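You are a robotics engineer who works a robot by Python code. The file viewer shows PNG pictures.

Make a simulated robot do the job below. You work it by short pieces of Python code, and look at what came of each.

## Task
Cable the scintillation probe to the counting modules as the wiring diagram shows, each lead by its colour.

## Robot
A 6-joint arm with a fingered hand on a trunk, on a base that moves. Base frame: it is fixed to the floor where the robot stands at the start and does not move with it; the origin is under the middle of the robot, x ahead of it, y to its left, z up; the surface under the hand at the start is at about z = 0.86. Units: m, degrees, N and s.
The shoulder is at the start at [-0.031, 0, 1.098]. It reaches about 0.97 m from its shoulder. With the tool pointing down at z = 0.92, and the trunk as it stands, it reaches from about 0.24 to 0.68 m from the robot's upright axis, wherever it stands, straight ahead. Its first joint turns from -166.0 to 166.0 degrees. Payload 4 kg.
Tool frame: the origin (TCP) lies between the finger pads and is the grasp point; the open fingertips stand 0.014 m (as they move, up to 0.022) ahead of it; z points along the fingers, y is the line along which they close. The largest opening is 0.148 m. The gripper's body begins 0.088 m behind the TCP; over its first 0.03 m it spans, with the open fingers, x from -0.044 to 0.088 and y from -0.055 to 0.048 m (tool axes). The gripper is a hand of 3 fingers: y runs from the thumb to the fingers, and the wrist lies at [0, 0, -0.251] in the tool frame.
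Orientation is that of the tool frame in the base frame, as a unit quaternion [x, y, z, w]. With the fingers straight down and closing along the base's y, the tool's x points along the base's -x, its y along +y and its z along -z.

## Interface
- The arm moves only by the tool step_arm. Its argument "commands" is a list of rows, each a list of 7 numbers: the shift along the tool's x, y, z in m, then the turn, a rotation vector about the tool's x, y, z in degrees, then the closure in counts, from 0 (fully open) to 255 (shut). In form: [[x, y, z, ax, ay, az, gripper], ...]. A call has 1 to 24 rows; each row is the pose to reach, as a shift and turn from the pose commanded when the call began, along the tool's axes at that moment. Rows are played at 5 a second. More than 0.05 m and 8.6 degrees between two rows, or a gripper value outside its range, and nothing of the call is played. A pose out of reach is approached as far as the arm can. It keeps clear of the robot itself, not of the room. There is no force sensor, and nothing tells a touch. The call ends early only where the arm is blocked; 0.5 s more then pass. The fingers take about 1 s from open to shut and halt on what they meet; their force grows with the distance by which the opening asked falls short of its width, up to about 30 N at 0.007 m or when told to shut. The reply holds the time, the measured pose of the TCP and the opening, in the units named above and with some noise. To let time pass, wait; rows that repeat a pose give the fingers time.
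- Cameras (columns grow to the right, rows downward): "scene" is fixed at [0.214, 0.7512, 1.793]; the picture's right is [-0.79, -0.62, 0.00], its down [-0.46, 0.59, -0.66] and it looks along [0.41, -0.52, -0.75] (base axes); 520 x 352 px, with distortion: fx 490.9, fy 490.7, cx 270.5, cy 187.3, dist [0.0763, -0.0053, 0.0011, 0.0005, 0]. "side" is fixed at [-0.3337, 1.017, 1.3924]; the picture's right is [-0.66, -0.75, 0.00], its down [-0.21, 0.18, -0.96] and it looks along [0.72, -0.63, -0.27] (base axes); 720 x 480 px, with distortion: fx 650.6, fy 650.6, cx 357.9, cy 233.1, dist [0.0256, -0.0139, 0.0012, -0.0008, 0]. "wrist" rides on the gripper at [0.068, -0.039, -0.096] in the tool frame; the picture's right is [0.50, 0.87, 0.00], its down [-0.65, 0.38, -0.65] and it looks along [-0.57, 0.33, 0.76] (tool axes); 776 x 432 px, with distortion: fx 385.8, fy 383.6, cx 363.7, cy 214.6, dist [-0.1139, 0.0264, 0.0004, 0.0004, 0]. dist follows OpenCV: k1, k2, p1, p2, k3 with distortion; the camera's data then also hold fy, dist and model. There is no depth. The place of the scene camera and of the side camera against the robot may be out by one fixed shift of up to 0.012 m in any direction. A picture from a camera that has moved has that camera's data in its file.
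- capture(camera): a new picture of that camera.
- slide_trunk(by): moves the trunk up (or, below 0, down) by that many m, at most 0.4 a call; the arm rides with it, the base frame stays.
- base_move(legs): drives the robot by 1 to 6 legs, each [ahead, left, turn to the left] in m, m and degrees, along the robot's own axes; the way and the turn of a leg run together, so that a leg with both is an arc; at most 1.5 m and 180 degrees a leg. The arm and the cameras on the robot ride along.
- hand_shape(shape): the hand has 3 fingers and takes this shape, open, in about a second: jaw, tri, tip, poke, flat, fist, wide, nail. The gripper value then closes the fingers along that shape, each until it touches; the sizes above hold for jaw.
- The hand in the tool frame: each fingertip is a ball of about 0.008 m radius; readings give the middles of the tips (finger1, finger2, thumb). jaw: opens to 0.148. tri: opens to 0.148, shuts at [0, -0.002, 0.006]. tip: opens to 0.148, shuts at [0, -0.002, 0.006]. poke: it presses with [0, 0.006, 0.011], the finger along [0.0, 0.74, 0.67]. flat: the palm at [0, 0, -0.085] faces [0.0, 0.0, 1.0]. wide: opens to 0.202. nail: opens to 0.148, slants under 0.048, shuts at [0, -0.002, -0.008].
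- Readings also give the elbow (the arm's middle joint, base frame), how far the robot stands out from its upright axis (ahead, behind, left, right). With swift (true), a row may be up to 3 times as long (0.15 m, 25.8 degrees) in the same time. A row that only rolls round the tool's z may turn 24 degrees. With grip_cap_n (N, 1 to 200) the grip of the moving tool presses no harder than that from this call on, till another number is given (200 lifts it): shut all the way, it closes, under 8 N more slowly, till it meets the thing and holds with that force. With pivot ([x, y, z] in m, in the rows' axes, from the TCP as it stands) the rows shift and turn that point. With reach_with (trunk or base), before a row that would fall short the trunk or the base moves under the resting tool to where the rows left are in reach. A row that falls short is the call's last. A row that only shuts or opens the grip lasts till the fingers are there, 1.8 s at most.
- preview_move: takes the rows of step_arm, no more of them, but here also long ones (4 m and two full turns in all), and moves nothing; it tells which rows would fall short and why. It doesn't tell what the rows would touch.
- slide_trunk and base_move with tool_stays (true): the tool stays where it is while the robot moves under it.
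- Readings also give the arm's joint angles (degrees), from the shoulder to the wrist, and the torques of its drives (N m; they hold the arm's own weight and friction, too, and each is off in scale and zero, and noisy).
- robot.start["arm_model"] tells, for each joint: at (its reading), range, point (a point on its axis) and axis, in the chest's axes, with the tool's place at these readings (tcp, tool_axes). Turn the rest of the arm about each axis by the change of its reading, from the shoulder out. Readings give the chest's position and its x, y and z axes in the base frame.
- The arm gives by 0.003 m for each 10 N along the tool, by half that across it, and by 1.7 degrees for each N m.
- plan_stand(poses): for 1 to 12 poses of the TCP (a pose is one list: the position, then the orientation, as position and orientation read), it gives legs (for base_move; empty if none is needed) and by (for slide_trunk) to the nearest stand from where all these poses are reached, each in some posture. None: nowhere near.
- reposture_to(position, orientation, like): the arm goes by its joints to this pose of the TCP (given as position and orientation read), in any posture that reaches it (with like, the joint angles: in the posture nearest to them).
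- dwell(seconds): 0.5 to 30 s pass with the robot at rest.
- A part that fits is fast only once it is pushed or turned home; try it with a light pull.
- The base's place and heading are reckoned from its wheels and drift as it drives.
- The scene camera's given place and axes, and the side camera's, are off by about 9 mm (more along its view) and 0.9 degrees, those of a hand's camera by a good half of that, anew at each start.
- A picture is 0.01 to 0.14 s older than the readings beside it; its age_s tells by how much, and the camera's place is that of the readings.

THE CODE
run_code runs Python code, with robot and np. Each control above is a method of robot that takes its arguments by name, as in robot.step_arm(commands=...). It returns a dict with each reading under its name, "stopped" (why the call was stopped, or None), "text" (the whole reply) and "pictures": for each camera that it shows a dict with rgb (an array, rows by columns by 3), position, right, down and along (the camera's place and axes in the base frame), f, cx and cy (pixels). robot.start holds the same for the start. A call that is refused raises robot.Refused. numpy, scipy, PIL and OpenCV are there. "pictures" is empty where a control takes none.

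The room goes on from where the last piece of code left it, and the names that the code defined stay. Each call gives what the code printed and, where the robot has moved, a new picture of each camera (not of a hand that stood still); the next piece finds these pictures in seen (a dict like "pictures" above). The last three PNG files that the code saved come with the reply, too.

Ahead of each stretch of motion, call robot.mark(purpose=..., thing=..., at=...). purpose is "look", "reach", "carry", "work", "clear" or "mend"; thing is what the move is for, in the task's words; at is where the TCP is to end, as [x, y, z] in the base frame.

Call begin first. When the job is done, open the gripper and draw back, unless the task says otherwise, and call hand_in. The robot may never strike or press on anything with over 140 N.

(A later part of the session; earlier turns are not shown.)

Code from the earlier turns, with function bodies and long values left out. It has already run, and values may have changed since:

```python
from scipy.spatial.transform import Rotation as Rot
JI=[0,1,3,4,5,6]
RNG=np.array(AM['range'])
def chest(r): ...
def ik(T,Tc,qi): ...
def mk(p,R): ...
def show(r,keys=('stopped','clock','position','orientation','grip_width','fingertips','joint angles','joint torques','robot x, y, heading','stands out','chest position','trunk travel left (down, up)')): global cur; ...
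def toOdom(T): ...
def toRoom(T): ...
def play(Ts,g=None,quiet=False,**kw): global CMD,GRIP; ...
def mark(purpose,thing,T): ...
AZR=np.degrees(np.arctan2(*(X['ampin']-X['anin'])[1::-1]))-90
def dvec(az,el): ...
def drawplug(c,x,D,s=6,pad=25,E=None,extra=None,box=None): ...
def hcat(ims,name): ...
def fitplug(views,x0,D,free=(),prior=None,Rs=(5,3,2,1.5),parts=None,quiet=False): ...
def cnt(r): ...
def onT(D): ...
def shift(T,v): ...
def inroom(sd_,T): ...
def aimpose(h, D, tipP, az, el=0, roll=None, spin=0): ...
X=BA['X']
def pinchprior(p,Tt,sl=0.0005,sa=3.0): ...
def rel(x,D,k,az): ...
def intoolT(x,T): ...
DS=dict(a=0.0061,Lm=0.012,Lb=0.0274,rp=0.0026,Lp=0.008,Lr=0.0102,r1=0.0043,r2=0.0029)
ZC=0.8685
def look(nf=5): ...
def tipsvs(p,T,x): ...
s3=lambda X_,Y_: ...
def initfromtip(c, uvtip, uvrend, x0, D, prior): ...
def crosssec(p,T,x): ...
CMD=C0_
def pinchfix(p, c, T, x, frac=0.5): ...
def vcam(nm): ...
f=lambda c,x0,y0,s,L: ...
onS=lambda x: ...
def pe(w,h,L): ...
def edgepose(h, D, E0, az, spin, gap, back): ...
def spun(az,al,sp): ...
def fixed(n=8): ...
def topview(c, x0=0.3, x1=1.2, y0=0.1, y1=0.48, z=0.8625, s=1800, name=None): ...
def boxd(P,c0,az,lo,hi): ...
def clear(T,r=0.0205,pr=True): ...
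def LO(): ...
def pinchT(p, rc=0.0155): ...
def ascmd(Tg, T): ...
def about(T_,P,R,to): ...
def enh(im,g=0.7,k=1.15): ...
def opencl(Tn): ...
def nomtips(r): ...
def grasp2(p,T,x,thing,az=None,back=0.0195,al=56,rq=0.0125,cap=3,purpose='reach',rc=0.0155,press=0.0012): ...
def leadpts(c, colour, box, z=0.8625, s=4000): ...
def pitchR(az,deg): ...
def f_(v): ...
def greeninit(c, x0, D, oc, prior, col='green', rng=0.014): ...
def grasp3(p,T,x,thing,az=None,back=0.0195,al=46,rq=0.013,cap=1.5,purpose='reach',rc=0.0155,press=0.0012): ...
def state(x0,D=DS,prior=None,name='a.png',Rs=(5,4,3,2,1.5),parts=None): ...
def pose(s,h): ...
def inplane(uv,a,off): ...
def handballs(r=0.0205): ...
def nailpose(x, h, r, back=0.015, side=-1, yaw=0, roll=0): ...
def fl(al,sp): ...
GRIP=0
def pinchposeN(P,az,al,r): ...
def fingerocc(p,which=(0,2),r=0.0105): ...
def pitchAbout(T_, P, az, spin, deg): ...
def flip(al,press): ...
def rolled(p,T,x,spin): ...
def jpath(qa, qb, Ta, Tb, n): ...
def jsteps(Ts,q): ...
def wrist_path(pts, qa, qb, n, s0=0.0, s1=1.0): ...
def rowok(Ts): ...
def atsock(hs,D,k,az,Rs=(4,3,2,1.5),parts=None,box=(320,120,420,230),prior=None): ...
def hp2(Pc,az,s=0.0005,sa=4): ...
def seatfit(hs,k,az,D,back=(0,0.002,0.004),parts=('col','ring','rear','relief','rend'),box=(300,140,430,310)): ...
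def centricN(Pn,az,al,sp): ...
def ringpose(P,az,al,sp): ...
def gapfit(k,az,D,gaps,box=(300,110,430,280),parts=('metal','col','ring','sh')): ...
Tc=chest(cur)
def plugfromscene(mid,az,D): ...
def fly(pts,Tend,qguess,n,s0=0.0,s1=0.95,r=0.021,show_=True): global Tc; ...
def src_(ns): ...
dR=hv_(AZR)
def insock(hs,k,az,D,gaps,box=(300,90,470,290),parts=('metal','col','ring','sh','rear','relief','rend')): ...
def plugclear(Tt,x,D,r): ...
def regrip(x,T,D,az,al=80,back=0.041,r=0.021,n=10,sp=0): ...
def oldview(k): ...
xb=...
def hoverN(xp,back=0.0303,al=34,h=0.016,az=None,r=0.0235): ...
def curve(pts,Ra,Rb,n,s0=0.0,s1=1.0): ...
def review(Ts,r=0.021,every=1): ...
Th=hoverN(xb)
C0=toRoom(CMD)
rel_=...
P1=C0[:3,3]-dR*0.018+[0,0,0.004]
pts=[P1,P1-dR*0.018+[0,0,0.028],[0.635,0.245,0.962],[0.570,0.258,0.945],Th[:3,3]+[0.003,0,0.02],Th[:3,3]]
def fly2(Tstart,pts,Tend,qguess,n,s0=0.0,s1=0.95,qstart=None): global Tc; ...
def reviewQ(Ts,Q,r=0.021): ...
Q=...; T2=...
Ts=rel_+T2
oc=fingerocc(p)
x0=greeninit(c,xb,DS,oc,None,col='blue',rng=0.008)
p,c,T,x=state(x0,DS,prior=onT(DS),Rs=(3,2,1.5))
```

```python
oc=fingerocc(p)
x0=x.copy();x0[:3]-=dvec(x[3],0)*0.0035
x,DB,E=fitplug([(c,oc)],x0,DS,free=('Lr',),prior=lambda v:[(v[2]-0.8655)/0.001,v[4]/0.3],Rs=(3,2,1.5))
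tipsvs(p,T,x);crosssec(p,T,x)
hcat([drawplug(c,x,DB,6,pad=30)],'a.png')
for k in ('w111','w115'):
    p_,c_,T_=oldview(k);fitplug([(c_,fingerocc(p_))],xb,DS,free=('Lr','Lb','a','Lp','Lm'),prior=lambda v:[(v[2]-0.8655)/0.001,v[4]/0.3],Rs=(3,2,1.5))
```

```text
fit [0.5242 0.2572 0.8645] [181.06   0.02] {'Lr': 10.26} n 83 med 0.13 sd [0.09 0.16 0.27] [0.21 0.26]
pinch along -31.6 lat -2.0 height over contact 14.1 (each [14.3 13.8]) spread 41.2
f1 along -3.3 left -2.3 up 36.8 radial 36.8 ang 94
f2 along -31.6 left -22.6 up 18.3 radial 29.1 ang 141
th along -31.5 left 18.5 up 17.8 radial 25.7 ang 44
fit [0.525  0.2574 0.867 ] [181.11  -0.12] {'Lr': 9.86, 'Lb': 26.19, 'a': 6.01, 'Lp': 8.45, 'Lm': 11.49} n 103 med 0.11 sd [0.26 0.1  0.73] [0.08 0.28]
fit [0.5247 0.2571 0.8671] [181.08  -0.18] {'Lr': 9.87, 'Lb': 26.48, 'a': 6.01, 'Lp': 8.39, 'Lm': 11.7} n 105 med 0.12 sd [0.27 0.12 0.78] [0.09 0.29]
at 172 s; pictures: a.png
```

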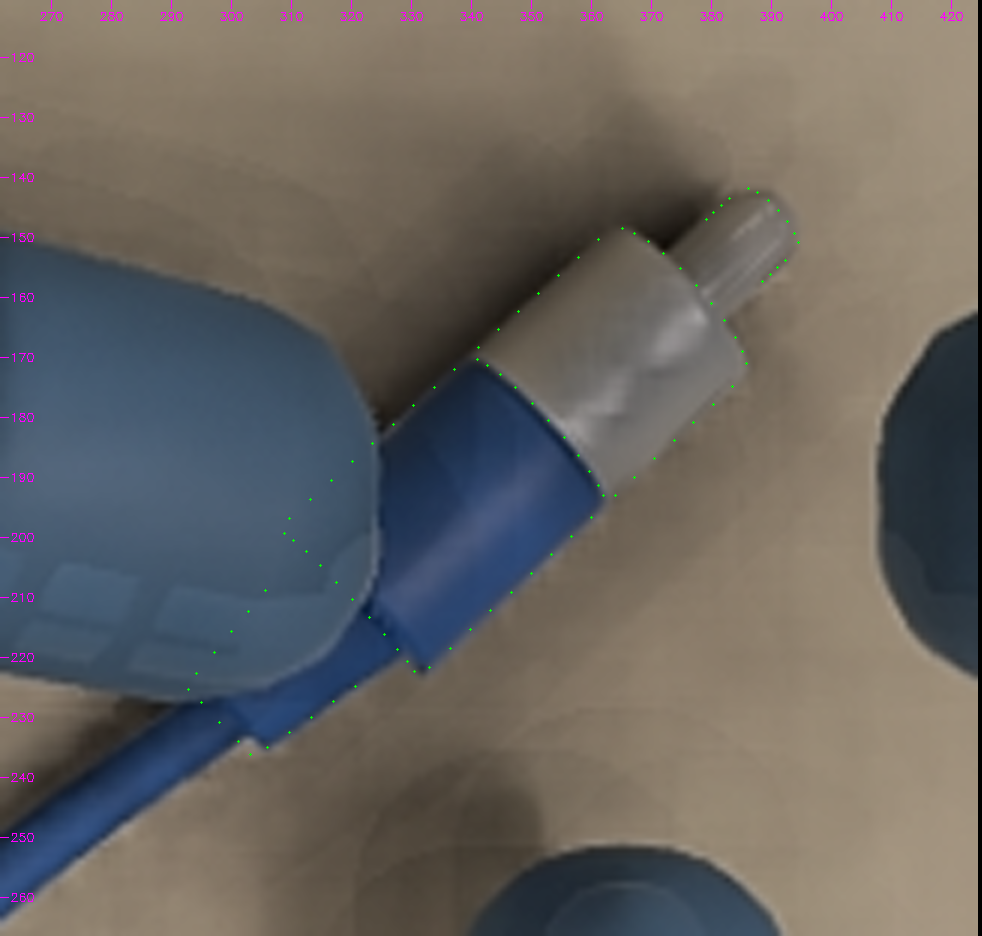

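```python
def pickN(p,T,x,thing,back=0.0298,down=0.016):
    tp=np.array(p['tips'])@T[:3,:3].T+T[:3,3];mid=tp[[1,2]].mean(0);d=dvec(x[3],0);v=x[:3]-d*back-mid;v[2]=0;print('shift',v*1000)
    C0=toRoom(CMD);Tb=shift(C0,v+[0,0,-down]);mark('reach',thing,Tb)
    rows=[shift(C0,v*0.9+[0,0,-down/2]),shift(Tb,[0,0,0.002]),Tb,shift(Tb,[0,0,-0.0014]),shift(Tb,[0,0,-0.0027]),shift(Tb,[0,0,-0.0027])]
    return play([toOdom(t) for t in rows],[GRIP,GRIP,GRIP,cnt(0.017),cnt(0.0115),cnt(0.0105)],grip_cap_n=5)
r=pickN(p,T,x,'blue lead, near plug')
xt=x.copy()
p,c,T,x=state(x,DS,Rs=(3,2,1.5))
```

```text
shift [-1.7255 -2.0672  0.    ]
stopped None
clock 173.8
grip_width 0.0156
fingertips [[0.0096, 0.0063, -0.0094], [-0.0117, 0.0077, -0.0099], [-0.0007, -0.0132, -0.0088]]
joint angles [13.3, 38.0, 0.0, 42.4, 150.1, -77.4, -40.9]
joint torques [-0.08, -22.9, 0.95, -4.94, -0.1, -0.15, -0.09]
chest position [0.8361, 0.9006, 0.8667]
TCP room [0.5375 0.254  0.867 ] err mm(room axes) [-0.5579 -1.6817  1.2618] deg [ 0.3324 -0.0606  0.2603]
fit [0.5231 0.257  0.864 ] [180.48   0.11] {} n 57 med 0.15 sd [0.06 0.12 0.18] [0.35 0.45]
pinch along -26.9 lat 0.9 height over contact 2.0 (each [2.7 1.4]) spread 23.6
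f1 along -11.7 left 1.1 up 16.7 radial 16.7 ang 86
f2 along -26.6 left -10.9 up 7.2 radial 13.1 ang 147
th along -27.1 left 12.7 up 5.9 radial 14.0 ang 25
T-CMD [ 1.1969 -0.3207  0.7827]
at 174 s; pictures: scene, wrist, side, a.png
```

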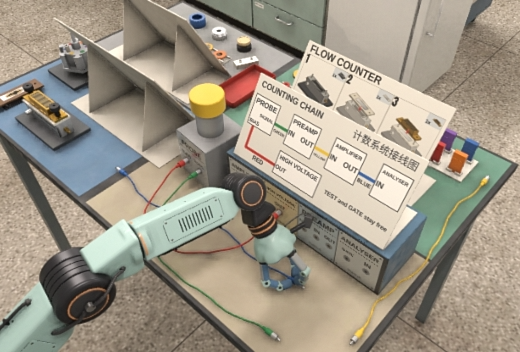

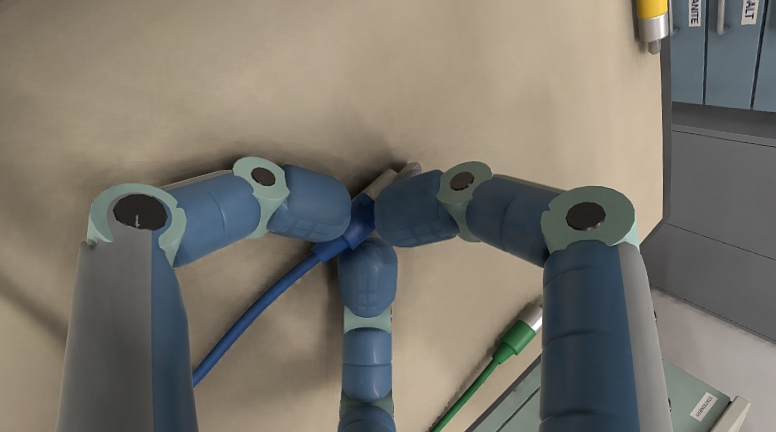

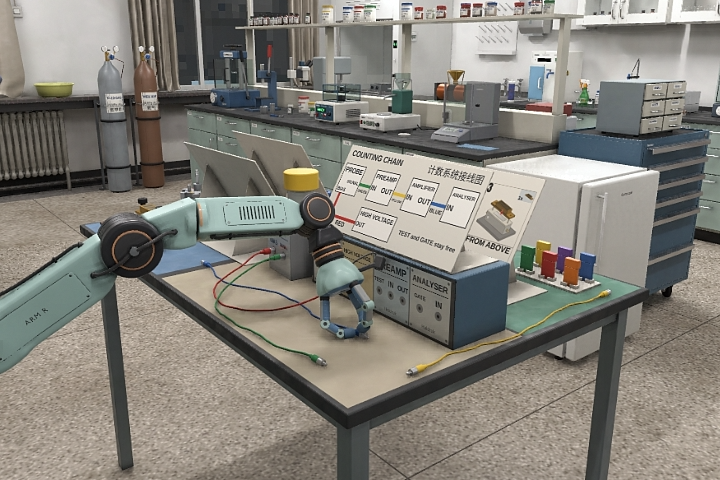

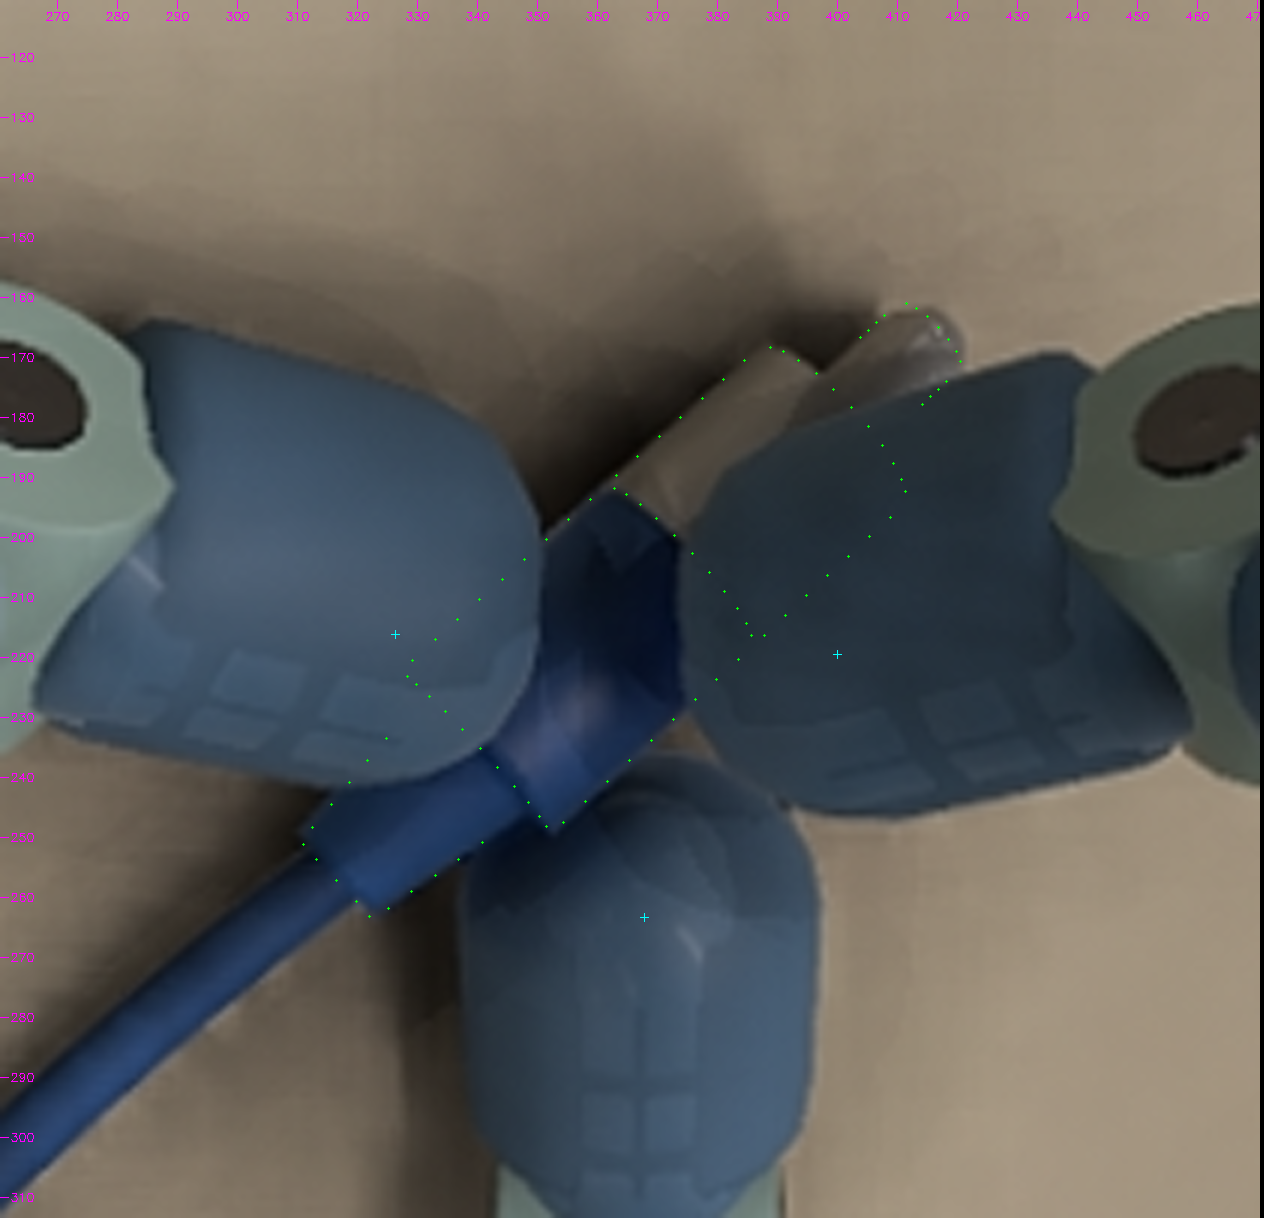

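```python
hs=intoolT(x,T)
C0=toRoom(CMD)
Tl=shift(C0,[-0.004,0.002,0.030])
mark('carry','blue lead, near plug',Tl)
r=play([toOdom(shift(C0,v)) for v in ([0,0,0.004],[0,0,0.010],[-0.001,0.0005,0.019],[-0.004,0.002,0.030])])
p,c,T,x=state(lambda T:inroom(hs,T),DS,Rs=(3,2,1.5))
hs=intoolT(x,T);print(hs,90-np.degrees(np.arccos(hs[1][2])))
```

```text
stopped None
clock 175.1
grip_width 0.0126
fingertips [[0.0086, 0.0067, -0.0104], [-0.0115, 0.008, -0.009], [-0.0001, -0.0149, -0.008]]
joint angles [14.0, 38.7, 0.0, 36.6, 150.7, -81.7, -44.2]
joint torques [-0.37, -27.3, 1.03, -6.51, -0.52, 0.16, 0.0]
chest position [0.8359, 0.9002, 0.8667]
TCP room [0.5332 0.2563 0.8939] err mm(room axes) [-0.7816 -1.397  -1.8382] deg [ 0.1197 -0.1139  0.1958]
fit [0.5184 0.2591 0.8916] [-178.73    0.06] {} n 63 med 0.21 sd [0.06 0.12 0.17] [0.32 0.42]
pinch along -27.1 lat 2.2 height over contact 29.8 (each [30.7 29. ]) spread 25.6
f1 along -13.6 left 0.5 up 18.1 radial 18.1 ang 88
f2 along -26.8 left -10.6 up 7.6 radial 13.0 ang 144
th along -27.4 left 14.9 up 5.9 radial 16.1 ang 22
T-CMD [ 1.1364 -0.2952 -0.6652]
(array([0.0093, 0.0077, 0.0122]), array([0.72  , 0.4117, 0.5587])) 33.964792868351545
at 175 s; pictures: scene, wrist, side, a.png
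```

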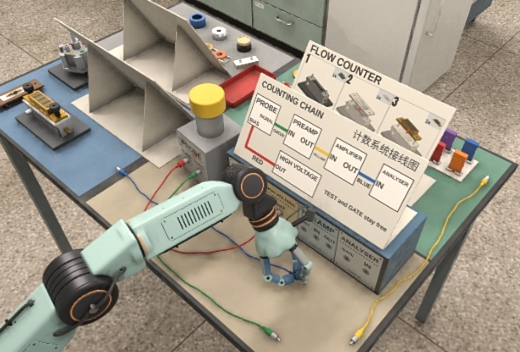

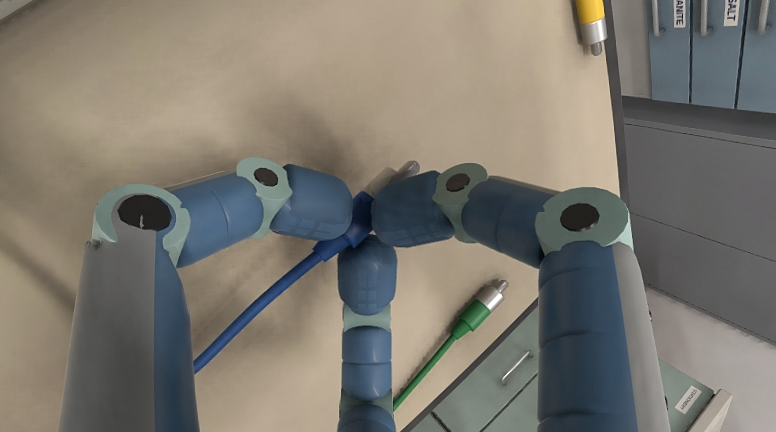

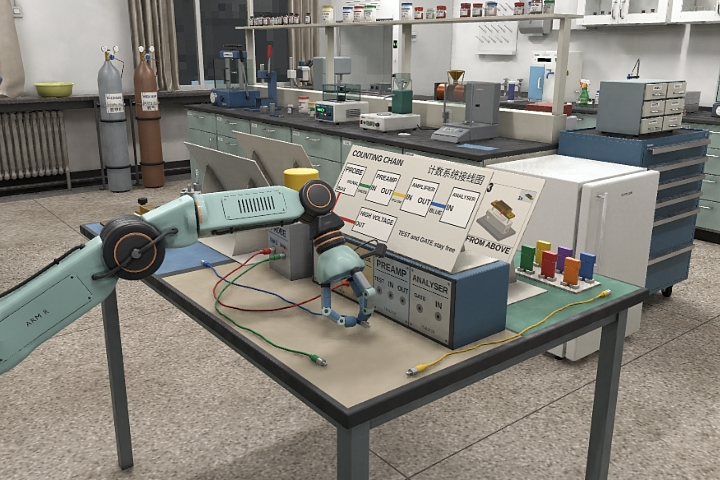

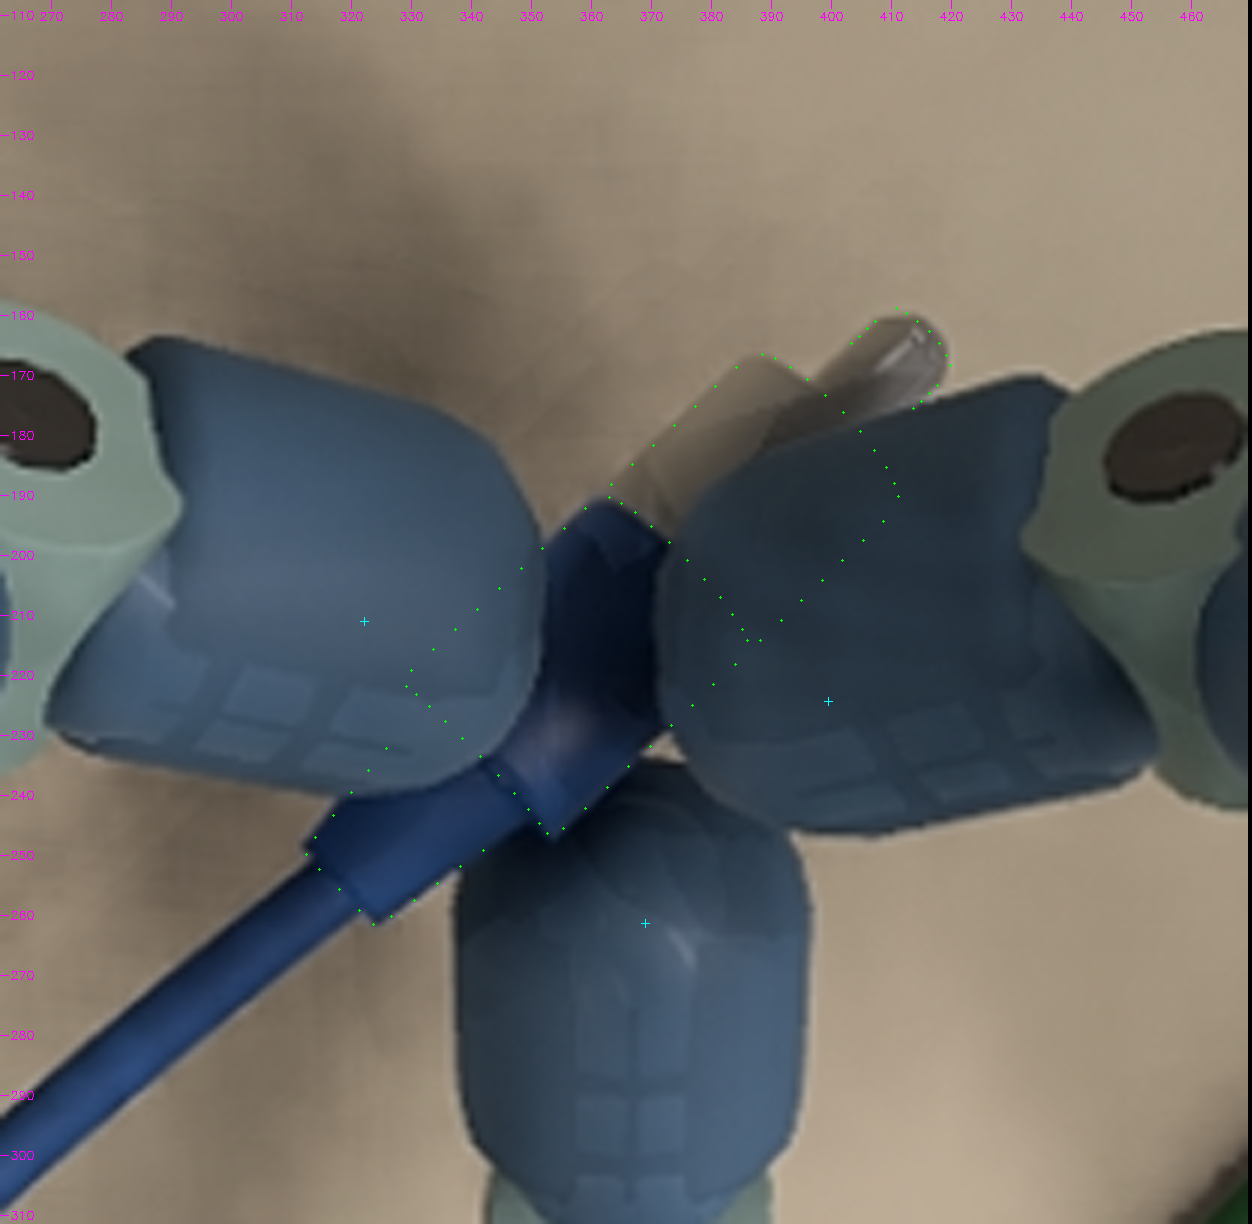

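```python
TILT=9
Ta=aimpose(hs,DS,X['anin']-dR*0.010,AZR,el=TILT)
for dep in (-0.010,0,0.003,0.005):
    t=aimpose(hs,DS,X['anin']+dR*dep,AZR,el=TILT);print(dep,t[:3,3],end=' ');clear(t,0.0115)
Tc=chest(cur);qb,e=ik(toOdom(Ta),Tc,np.array([22,30,0,60,60,50,0.]));print(np.round(qb),e)
qa,_=ik(CMD,Tc,np.array(cur['joint angles'],float));print(np.round(qa))
qm=qa+(qb-qa)*0.6;print(np.round(qm))
C0=toRoom(CMD)
T1,Q1=wrist_path([C0[:3,3],[0.48,0.268,0.925],[0.38,0.278,0.948],[0.275,0.285,0.952]],qa,qm,14,0,1)
reviewQ(T1,Q1,0.012);rowok(T1)
for t in T1[::3]:
    xx=inroom(hs,toRoom(t));print(np.round(xx,3))
```

```text
-0.01 [0.4273 0.2009 0.9135] {'rack': (15.5, 55.4)}
0 [0.4267 0.1909 0.9135] {'rack': (5.5, 45.6), 'card': (16.8, 48.6)}
0.003 [0.4266 0.1879 0.9135] {'rack': (2.5, 42.7), 'card': (14.3, 45.6)}
0.005 [0.4264 0.186  0.9135] {'rack': (0.5, 40.8), 'card': (12.7, 43.6)}
[39. 41.  0. 37. 37. 57. 15.] 4.076617664539791e-05
[ 14.  39.   0.  36. 151. -82. -44.]
[29. 40.  0. 37. 83.  1. -8.]
[0.526 0.259 0.901] [ 14.  37.  40. 148. -79. -43.] az -178 al 36  {'rack': (48.7, 15.9), 'card': (76.8, 20.0)}
[0.508 0.263 0.912] [ 14.  33.  48. 143. -73. -40.] az -175 al 42  {}
[0.49  0.267 0.921] [ 15.  30.  54. 138. -66. -38.] az -172 al 47  {}
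[0.471 0.269 0.928] [ 16.  28.  60. 132. -60. -35.] az -169 al 51  {}
[0.451 0.272 0.934] [ 18.  26.  65. 127. -53. -32.] az -165 al 55  {}
[0.43  0.274 0.94 ] [ 20.  24.  70. 122. -47. -29.] az -162 al 59  {}
[0.41  0.276 0.944] [ 22.  23.  73. 117. -40. -26.] az -159 al 62  {}
[0.389 0.277 0.947] [ 25.  23.  75. 111. -34. -24.] az -155 al 65  {}
[0.368 0.279 0.949] [ 28.  23.  77. 106. -27. -21.] az -152 al 67  {}
[0.347 0.28  0.95 ] [ 31.  23.  78. 101. -21. -18.] az -148 al 68  {}
[0.327 0.282 0.951] [ 35.  24.  77.  96. -15. -15.] az -145 al 69  {}
[0.306 0.283 0.952] [ 38.  25.  76.  90.  -8. -13.] az -141 al 69  {}
[0.285 0.285 0.952] [ 41.  27.  73.  85.  -2. -10.] az -137 al 70  {}
[0.275 0.285 0.952] [43. 28. 72. 83.  1. -8.] az -136 al 69  {}
max turn 5.6 max step 0.021 rows 14
[   0.509    0.261    0.898 -178.285    2.488]
[   0.454    0.269    0.93  -172.962   17.183]
[   0.393    0.273    0.949 -164.6     27.898]
[   0.332    0.275    0.956 -154.005   33.725]
[   0.271    0.276    0.959 -141.992   35.378]
at 175 s; pictures: none, as the robot has not moved
```

```python
T1,Q1=wrist_path([C0[:3,3],[0.48,0.268,0.927],[0.38,0.278,0.958],[0.283,0.285,0.972]],qa,qm,14,0,1);rowok(T1)
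mark('carry','blue lead, draw it out from under the other leads',toRoom(T1[-1]))
r=play(T1)
p,c,T,x=state(lambda T:inroom(hs,T),DS,Rs=(3,2,1.5))
print(intoolT(x,T))
CS,CC=fixed();im=topview(CC,name='t.png')
```

```text
max turn 5.6 max step 0.021 rows 14
stopped None
clock 178.6
grip_width 0.0111
fingertips [[0.0092, 0.0056, -0.0095], [-0.0107, 0.0066, -0.0076], [-0.0001, -0.0122, -0.0089]]
joint angles [42.3, 26.5, 0.0, 72.5, 80.4, 0.9, -5.8]
joint torques [1.28, -24.13, 1.06, -7.13, 0.21, -0.38, -0.1]
chest position [0.8359, 0.9003, 0.8667]
TCP room [0.2819 0.2847 0.9687] err mm(room axes) [-1.0595 -0.2747 -3.3   ] deg [-0.2357 -0.2892  0.3455]
fit [0.2708 0.2757 0.9769] [-142.42   31.81] {} n 58 med 0.36 sd [0.23 0.06 0.15] [0.39 0.52]
pinch along -25.8 lat -0.3 height over contact 98.4 (each [97.4 99.4]) spread 21.6
f1 along -14.8 left -1.1 up 16.6 radial 16.6 ang 94
f2 along -26.3 left -10.9 up 3.5 radial 11.5 ang 162
th along -28.1 left 10.4 up 6.9 radial 12.4 ang 33
T-CMD [ 0.9212 -0.0012 -2.0971]
(array([0.0096, 0.0074, 0.0127]), array([0.6613, 0.4215, 0.6205]))
at 179 s; pictures: scene, wrist, side, a.png, t.png
```

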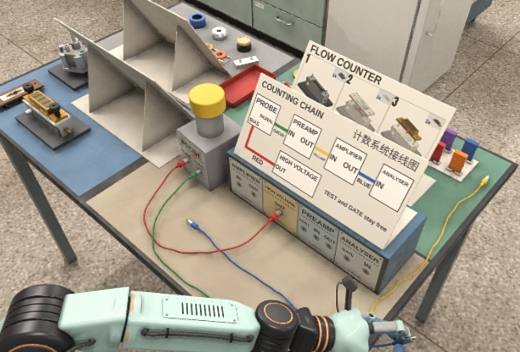

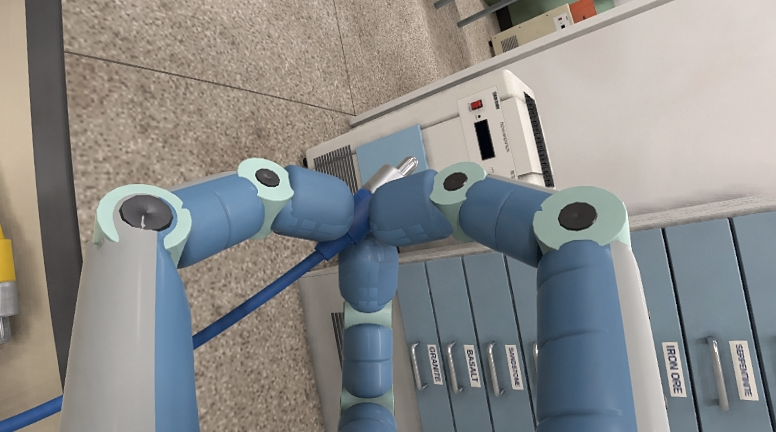

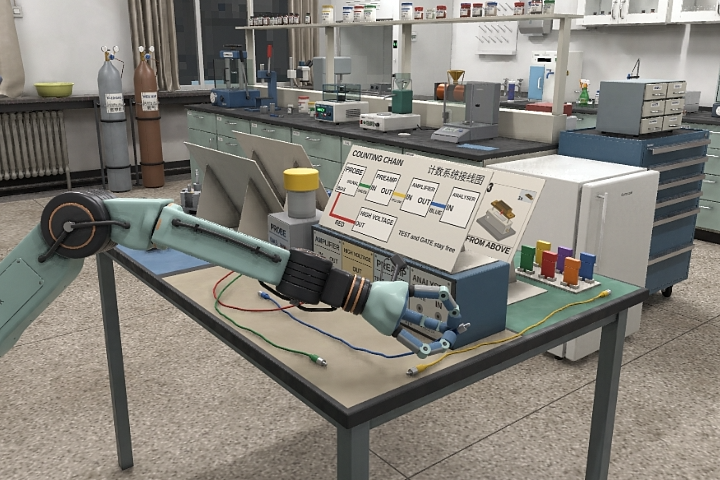

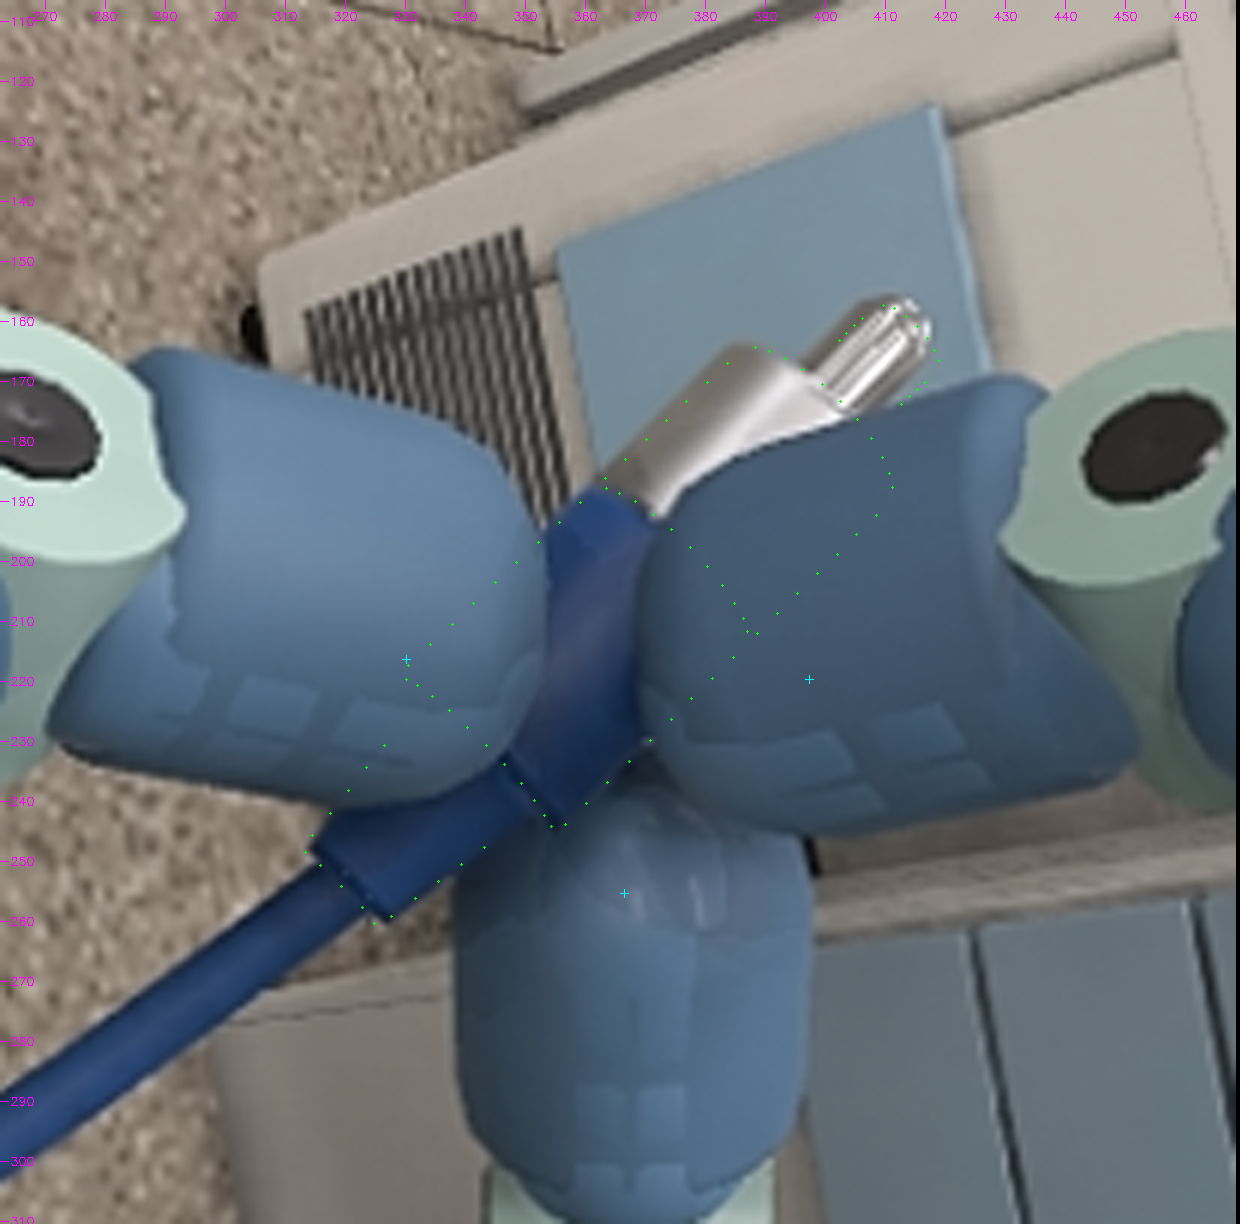

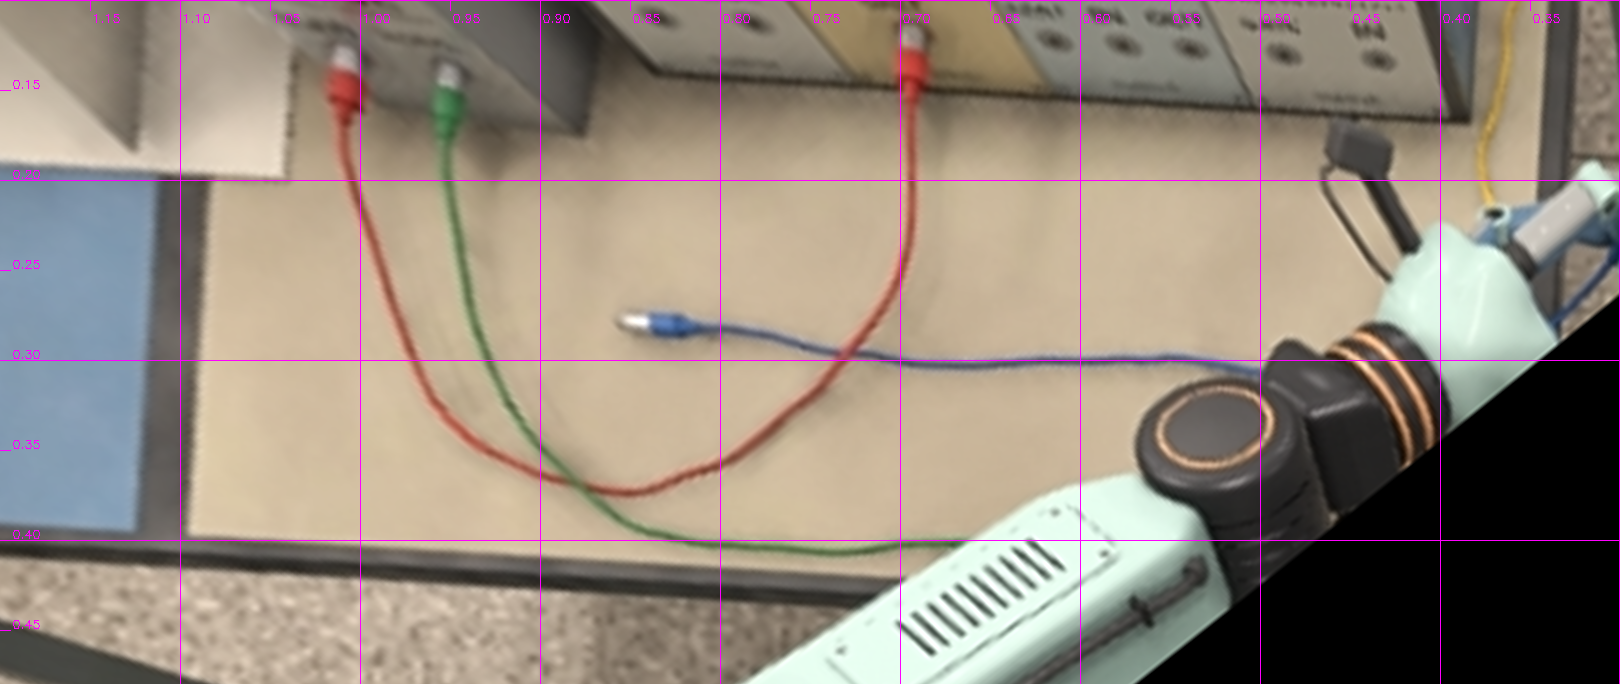

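```python
oc=fingerocc(p);pr=pinchprior(p,T,sl=0.001,sa=5)[0]
xi=initfromtip(c,np.array([414.3,159.5]),np.array([320,253.]),x,DS,lambda v:list(pr(v))+[(v[4]-31)/4.])
x,_,E=fitplug([(c,oc)],xi,DS,prior=pr,Rs=(2.5,2,1.5));crosssec(p,T,x)
hcat([drawplug(c,x,DS,6,pad=25)],'a.png')
hs=intoolT(x,T);print(hs,90-np.degrees(np.arccos(hs[1][2])))
TILT=6
Ta=aimpose(hs,DS,X['anin']-dR*0.010,AZR,el=TILT)
for dep in (-0.010,0,0.003,0.005):
    t=aimpose(hs,DS,X['anin']+dR*dep,AZR,el=TILT);print(dep,t[:3,3],end=' ');clear(t,0.0108)
Ts,Q=fly2(toRoom(CMD),[[0.33,0.250,0.966],[0.395,0.236,0.945],Ta[:3,3]-dR*0.017+[-0.003,0,0.006]],Ta,qb,13,0,0.9)
reviewQ(Ts,Q,0.011);rowok(Ts)
```

```text
fit [0.2697 0.2749 0.9761] [-140.11   32.21] {} n 57 med 0.25 sd [0.24 0.05 0.15] [0.37 0.49]
f1 along -15.4 left -0.2 up 18.0 radial 18.0 ang 91
f2 along -27.4 left -9.9 up 5.2 radial 11.2 ang 152
th along -28.4 left 11.5 up 8.1 radial 14.1 ang 35
(array([0.0094, 0.0074, 0.0142]), array([0.6809, 0.3927, 0.6182])) 38.18196248633272
-0.01 [0.4271 0.2023 0.915 ] {'rack': (18.0, 59.1)}
0 [0.4265 0.1923 0.915 ] {'rack': (8.0, 49.3), 'card': (18.9, 52.2)}
0.003 [0.4263 0.1893 0.915 ] {'rack': (5.0, 46.4), 'card': (16.2, 49.2)}
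0.005 [0.4261 0.1873 0.915 ] {'rack': (3.0, 44.5), 'card': (14.5, 47.2)}
[0.288 0.28  0.972] [43. 26. 72. 80.  4. -7.] az -133 al 70  {}
[0.3   0.268 0.971] [43. 27. 71. 76.  9. -5.] az -129 al 69  {}
[0.313 0.259 0.969] [43. 27. 69. 72. 14. -3.] az -124 al 67  {}
[0.326 0.251 0.967] [43. 28. 68. 68. 19. -1.] az -120 al 65  {}
[0.34  0.247 0.964] [44. 28. 66. 64. 24.  1.] az -116 al 63  {}
[0.356 0.244 0.96 ] [44. 28. 65. 60. 29.  3.] az -112 al 60  {}
[0.371 0.241 0.955] [44. 29. 63. 56. 34.  5.] az -108 al 57  {}
[0.386 0.239 0.949] [43. 29. 60. 52. 39.  7.] az -104 al 54  {}
[0.4   0.234 0.943] [43. 31. 57. 48. 44.  9.] az -101 al 51  {}
[0.414 0.229 0.933] [42. 33. 52. 44. 49. 11.] az -97 al 47  {}
[0.424 0.222 0.923] [40. 36. 47. 40. 54. 13.] az -95 al 44  {}
[0.427 0.21  0.917] [40. 38. 42. 39. 55. 13.] az -94 al 44  {}
[0.427 0.202 0.915] [39. 40. 40. 39. 55. 13.] az -94 al 44  {'rack': (17.9, 59.1)}
max turn 5.0 max step 0.018 rows 13
at 179 s; pictures: a.png
```

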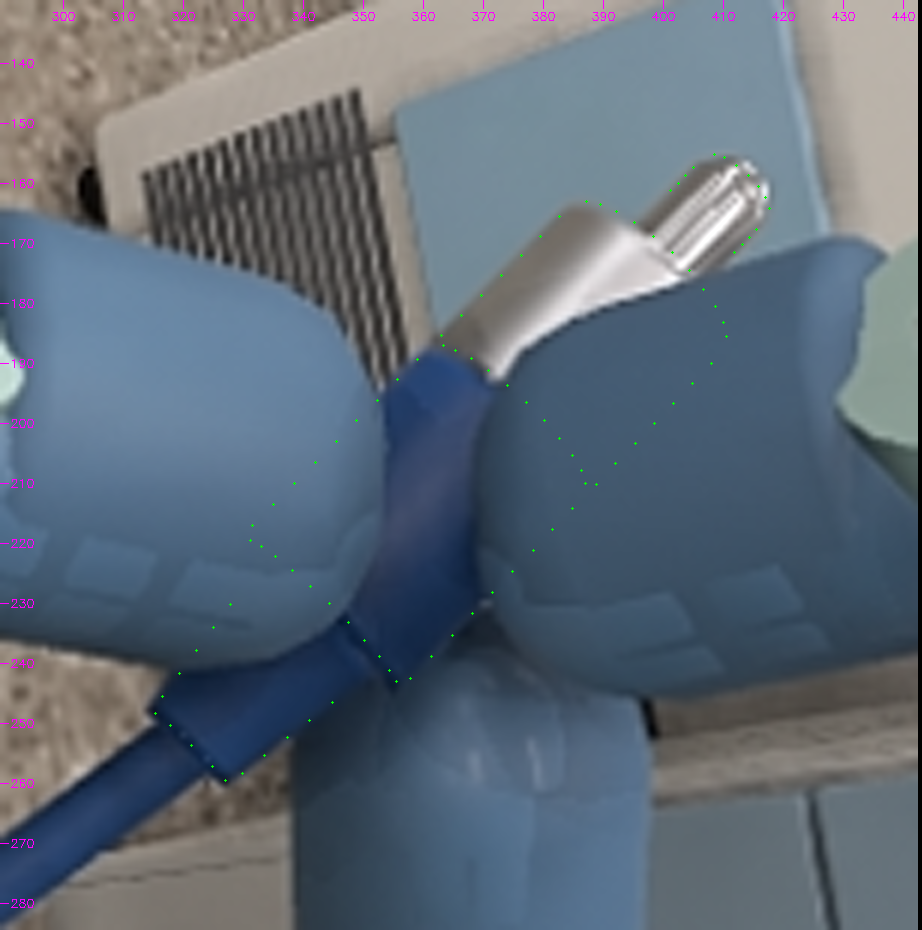

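```python
mark('carry','blue lead, near plug, to ANALYSER IN',Ta)
r=play(Ts)
p,c,T,x,Pc=atsock(hs,DS,'anin',AZR,Rs=(3,2,1.5),box=(380,100,480,200))
```

```text
stopped None
clock 182.1
grip_width 0.0111
fingertips [[0.0092, 0.0056, -0.0095], [-0.0115, 0.0074, -0.0083], [-0.0001, -0.0122, -0.0089]]
joint angles [39.2, 40.0, 0.0, 40.2, 39.4, 55.2, 13.5]
joint torques [1.91, -27.84, 1.11, -6.45, 0.62, -0.51, -0.09]
chest position [0.8359, 0.9004, 0.8667]
TCP room [0.428  0.2028 0.914 ] err mm(room axes) [ 0.9048  0.51   -1.0254] deg [ 0.3308 -0.0541  0.2048]
fit [0.427  0.1847 0.911 ] [-92.76   3.03] {} n 60 med 0.22 sd [0.13 0.1  0.18] [0.36 0.44]
f1 along -15.9 left 0.5 up 17.7 radial 17.7 ang 88
f2 along -28.1 left -11.1 up 5.6 radial 12.5 ang 153
th along -28.1 left 11.5 up 6.2 radial 13.1 ang 28
socket [433.6587 148.4992] [-1.8698 -1.0243  9.0621  3.1299] 0.2547716480793997
tip rel socket mm: depth -10.74 lateral(left+) 4.68 up -1.44 | yaw 0.75 pitch 3.03
T-CMD [ 1.6474  0.2846 -1.4392]
at 182 s; pictures: scene, wrist, side, a.png
```

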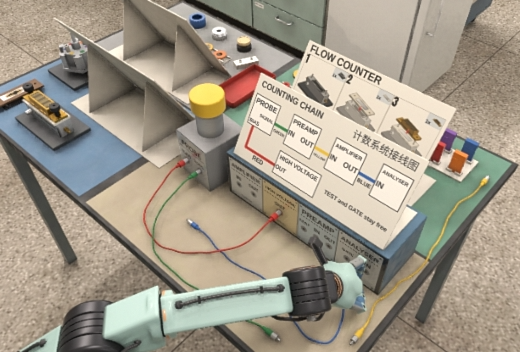

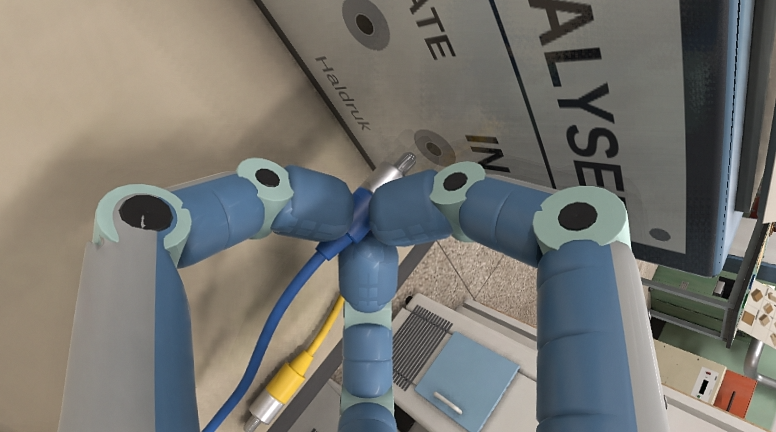

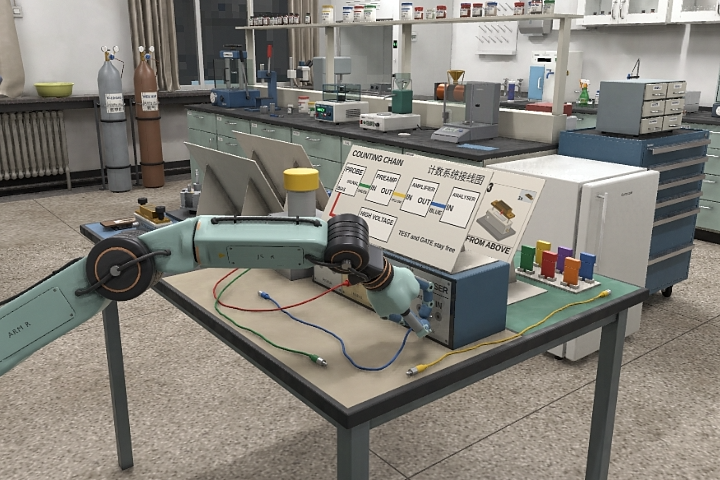

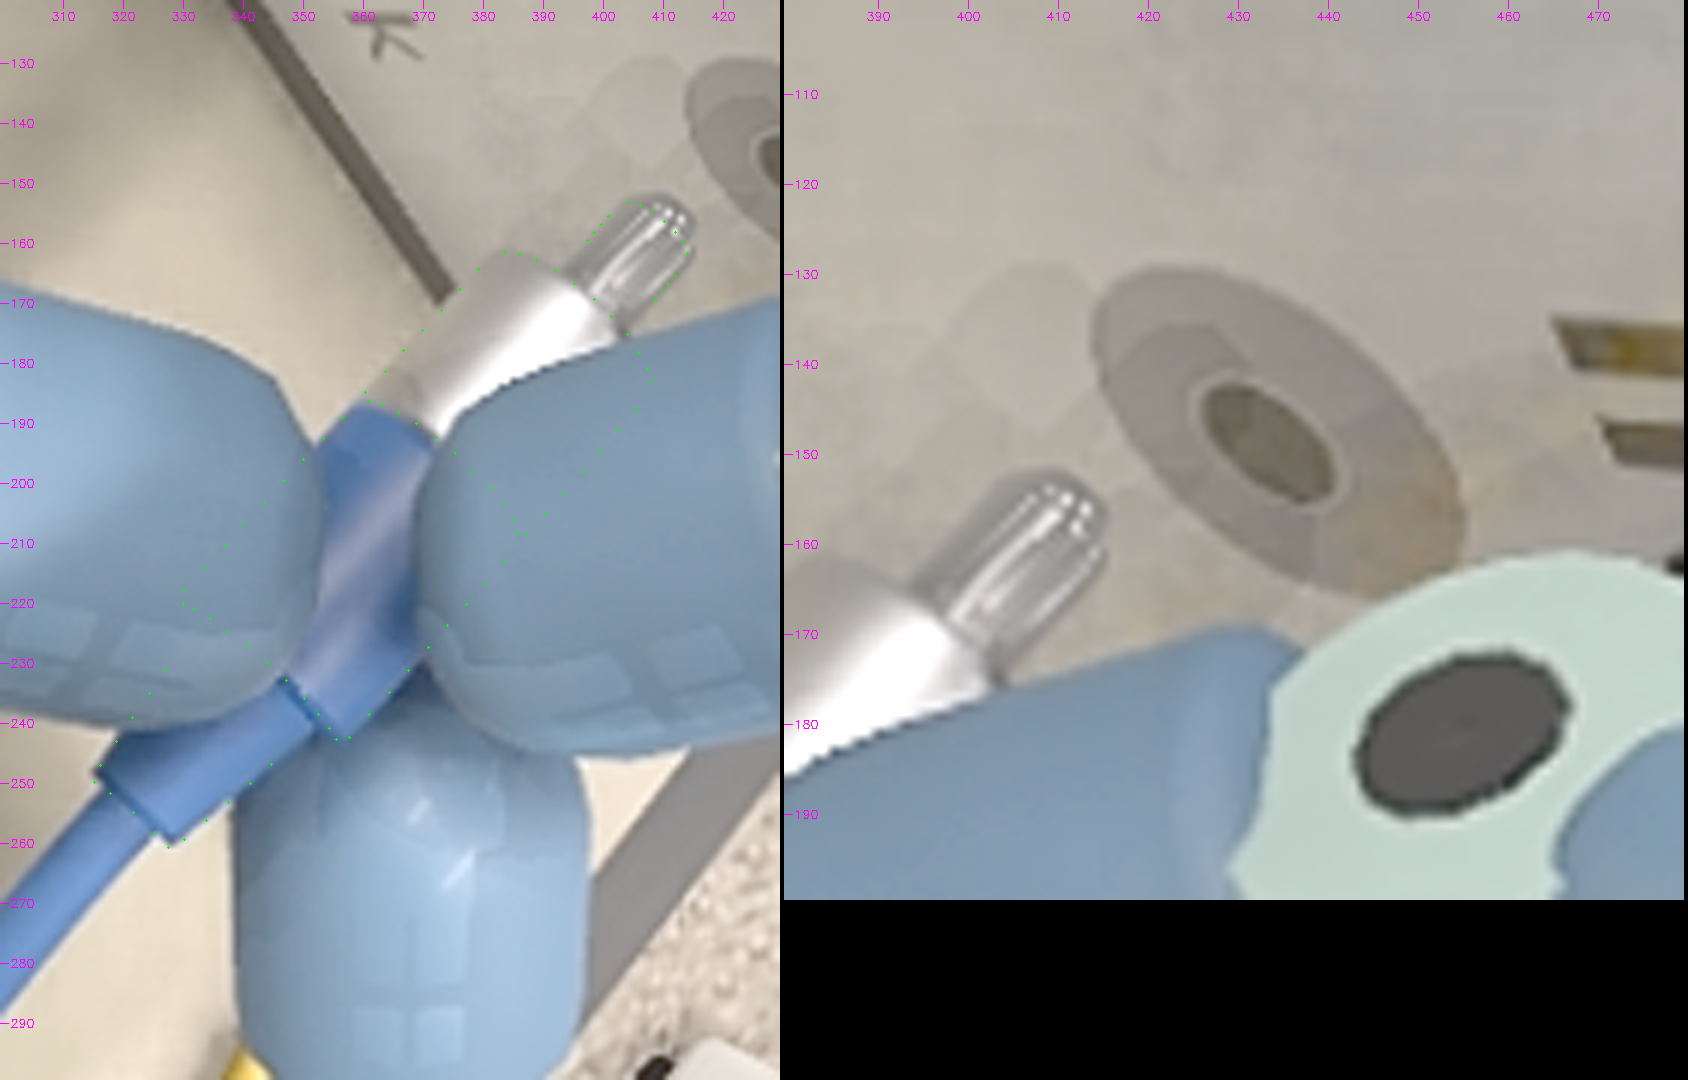

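```python
oc=fingerocc(p);pr=pinchprior(p,T,sl=0.001,sa=8)[0]
DB=dict(DS,Lp=0.0087,Lb=0.0268,Lm=0.0118,a=0.00605,Lr=0.010)
ce=dict(c);ce['rgb']=enh(c['rgb'],0.6,1.2)
for free in ((),('Lp','Lb','Lr','Lm')):
    xi=initfromtip(c,np.array([412.3,155.5]),np.array([321,253.]),x,DB,lambda v:list(pr(v))+[(v[4]-3)/4.])
    x2,D2,E=fitplug([(c,oc)],xi,DB,free=free,prior=pr,Rs=(2,1.5,1.5));crosssec(p,T,x2);rel(x2,D2,Pc,AZR)
    if not free: x=x2
hcat([drawplug(ce,x,DB,7,pad=15),drawplug(ce,x2,D2,7,pad=15)],'a.png')
CS,CC=fixed();im=topview(CC,name='t.png')
```

```text
fit [0.4283 0.1854 0.9126] [-91.89   3.95] {} n 58 med 0.25 sd [0.15 0.11 0.2 ] [0.35 0.44]
f1 along -15.0 left -0.5 up 16.4 radial 16.4 ang 92
f2 along -27.6 left -12.0 up 4.5 radial 12.8 ang 160
th along -27.2 left 10.7 up 5.0 radial 11.8 ang 25
tip rel socket mm: depth -10.83 lateral(left+) 6.08 up 0.31 | yaw 1.62 pitch 3.95
fit [0.4275 0.1852 0.9114] [-93.97   1.  ] {'Lp': 9.55, 'Lb': 27.19, 'Lr': 9.72, 'Lm': 12.01} n 62 med 0.22 sd [0.51 0.33 0.71] [1.1  1.48]
f1 along -16.0 left -0.3 up 16.7 radial 16.7 ang 91
f2 along -27.5 left -12.2 up 4.2 radial 12.9 ang 161
th along -28.0 left 10.5 up 4.8 radial 11.5 ang 25
tip rel socket mm: depth -9.72 lateral(left+) 4.95 up -1.28 | yaw -0.47 pitch 1.00
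at 182 s; pictures: a.png, t.png
```

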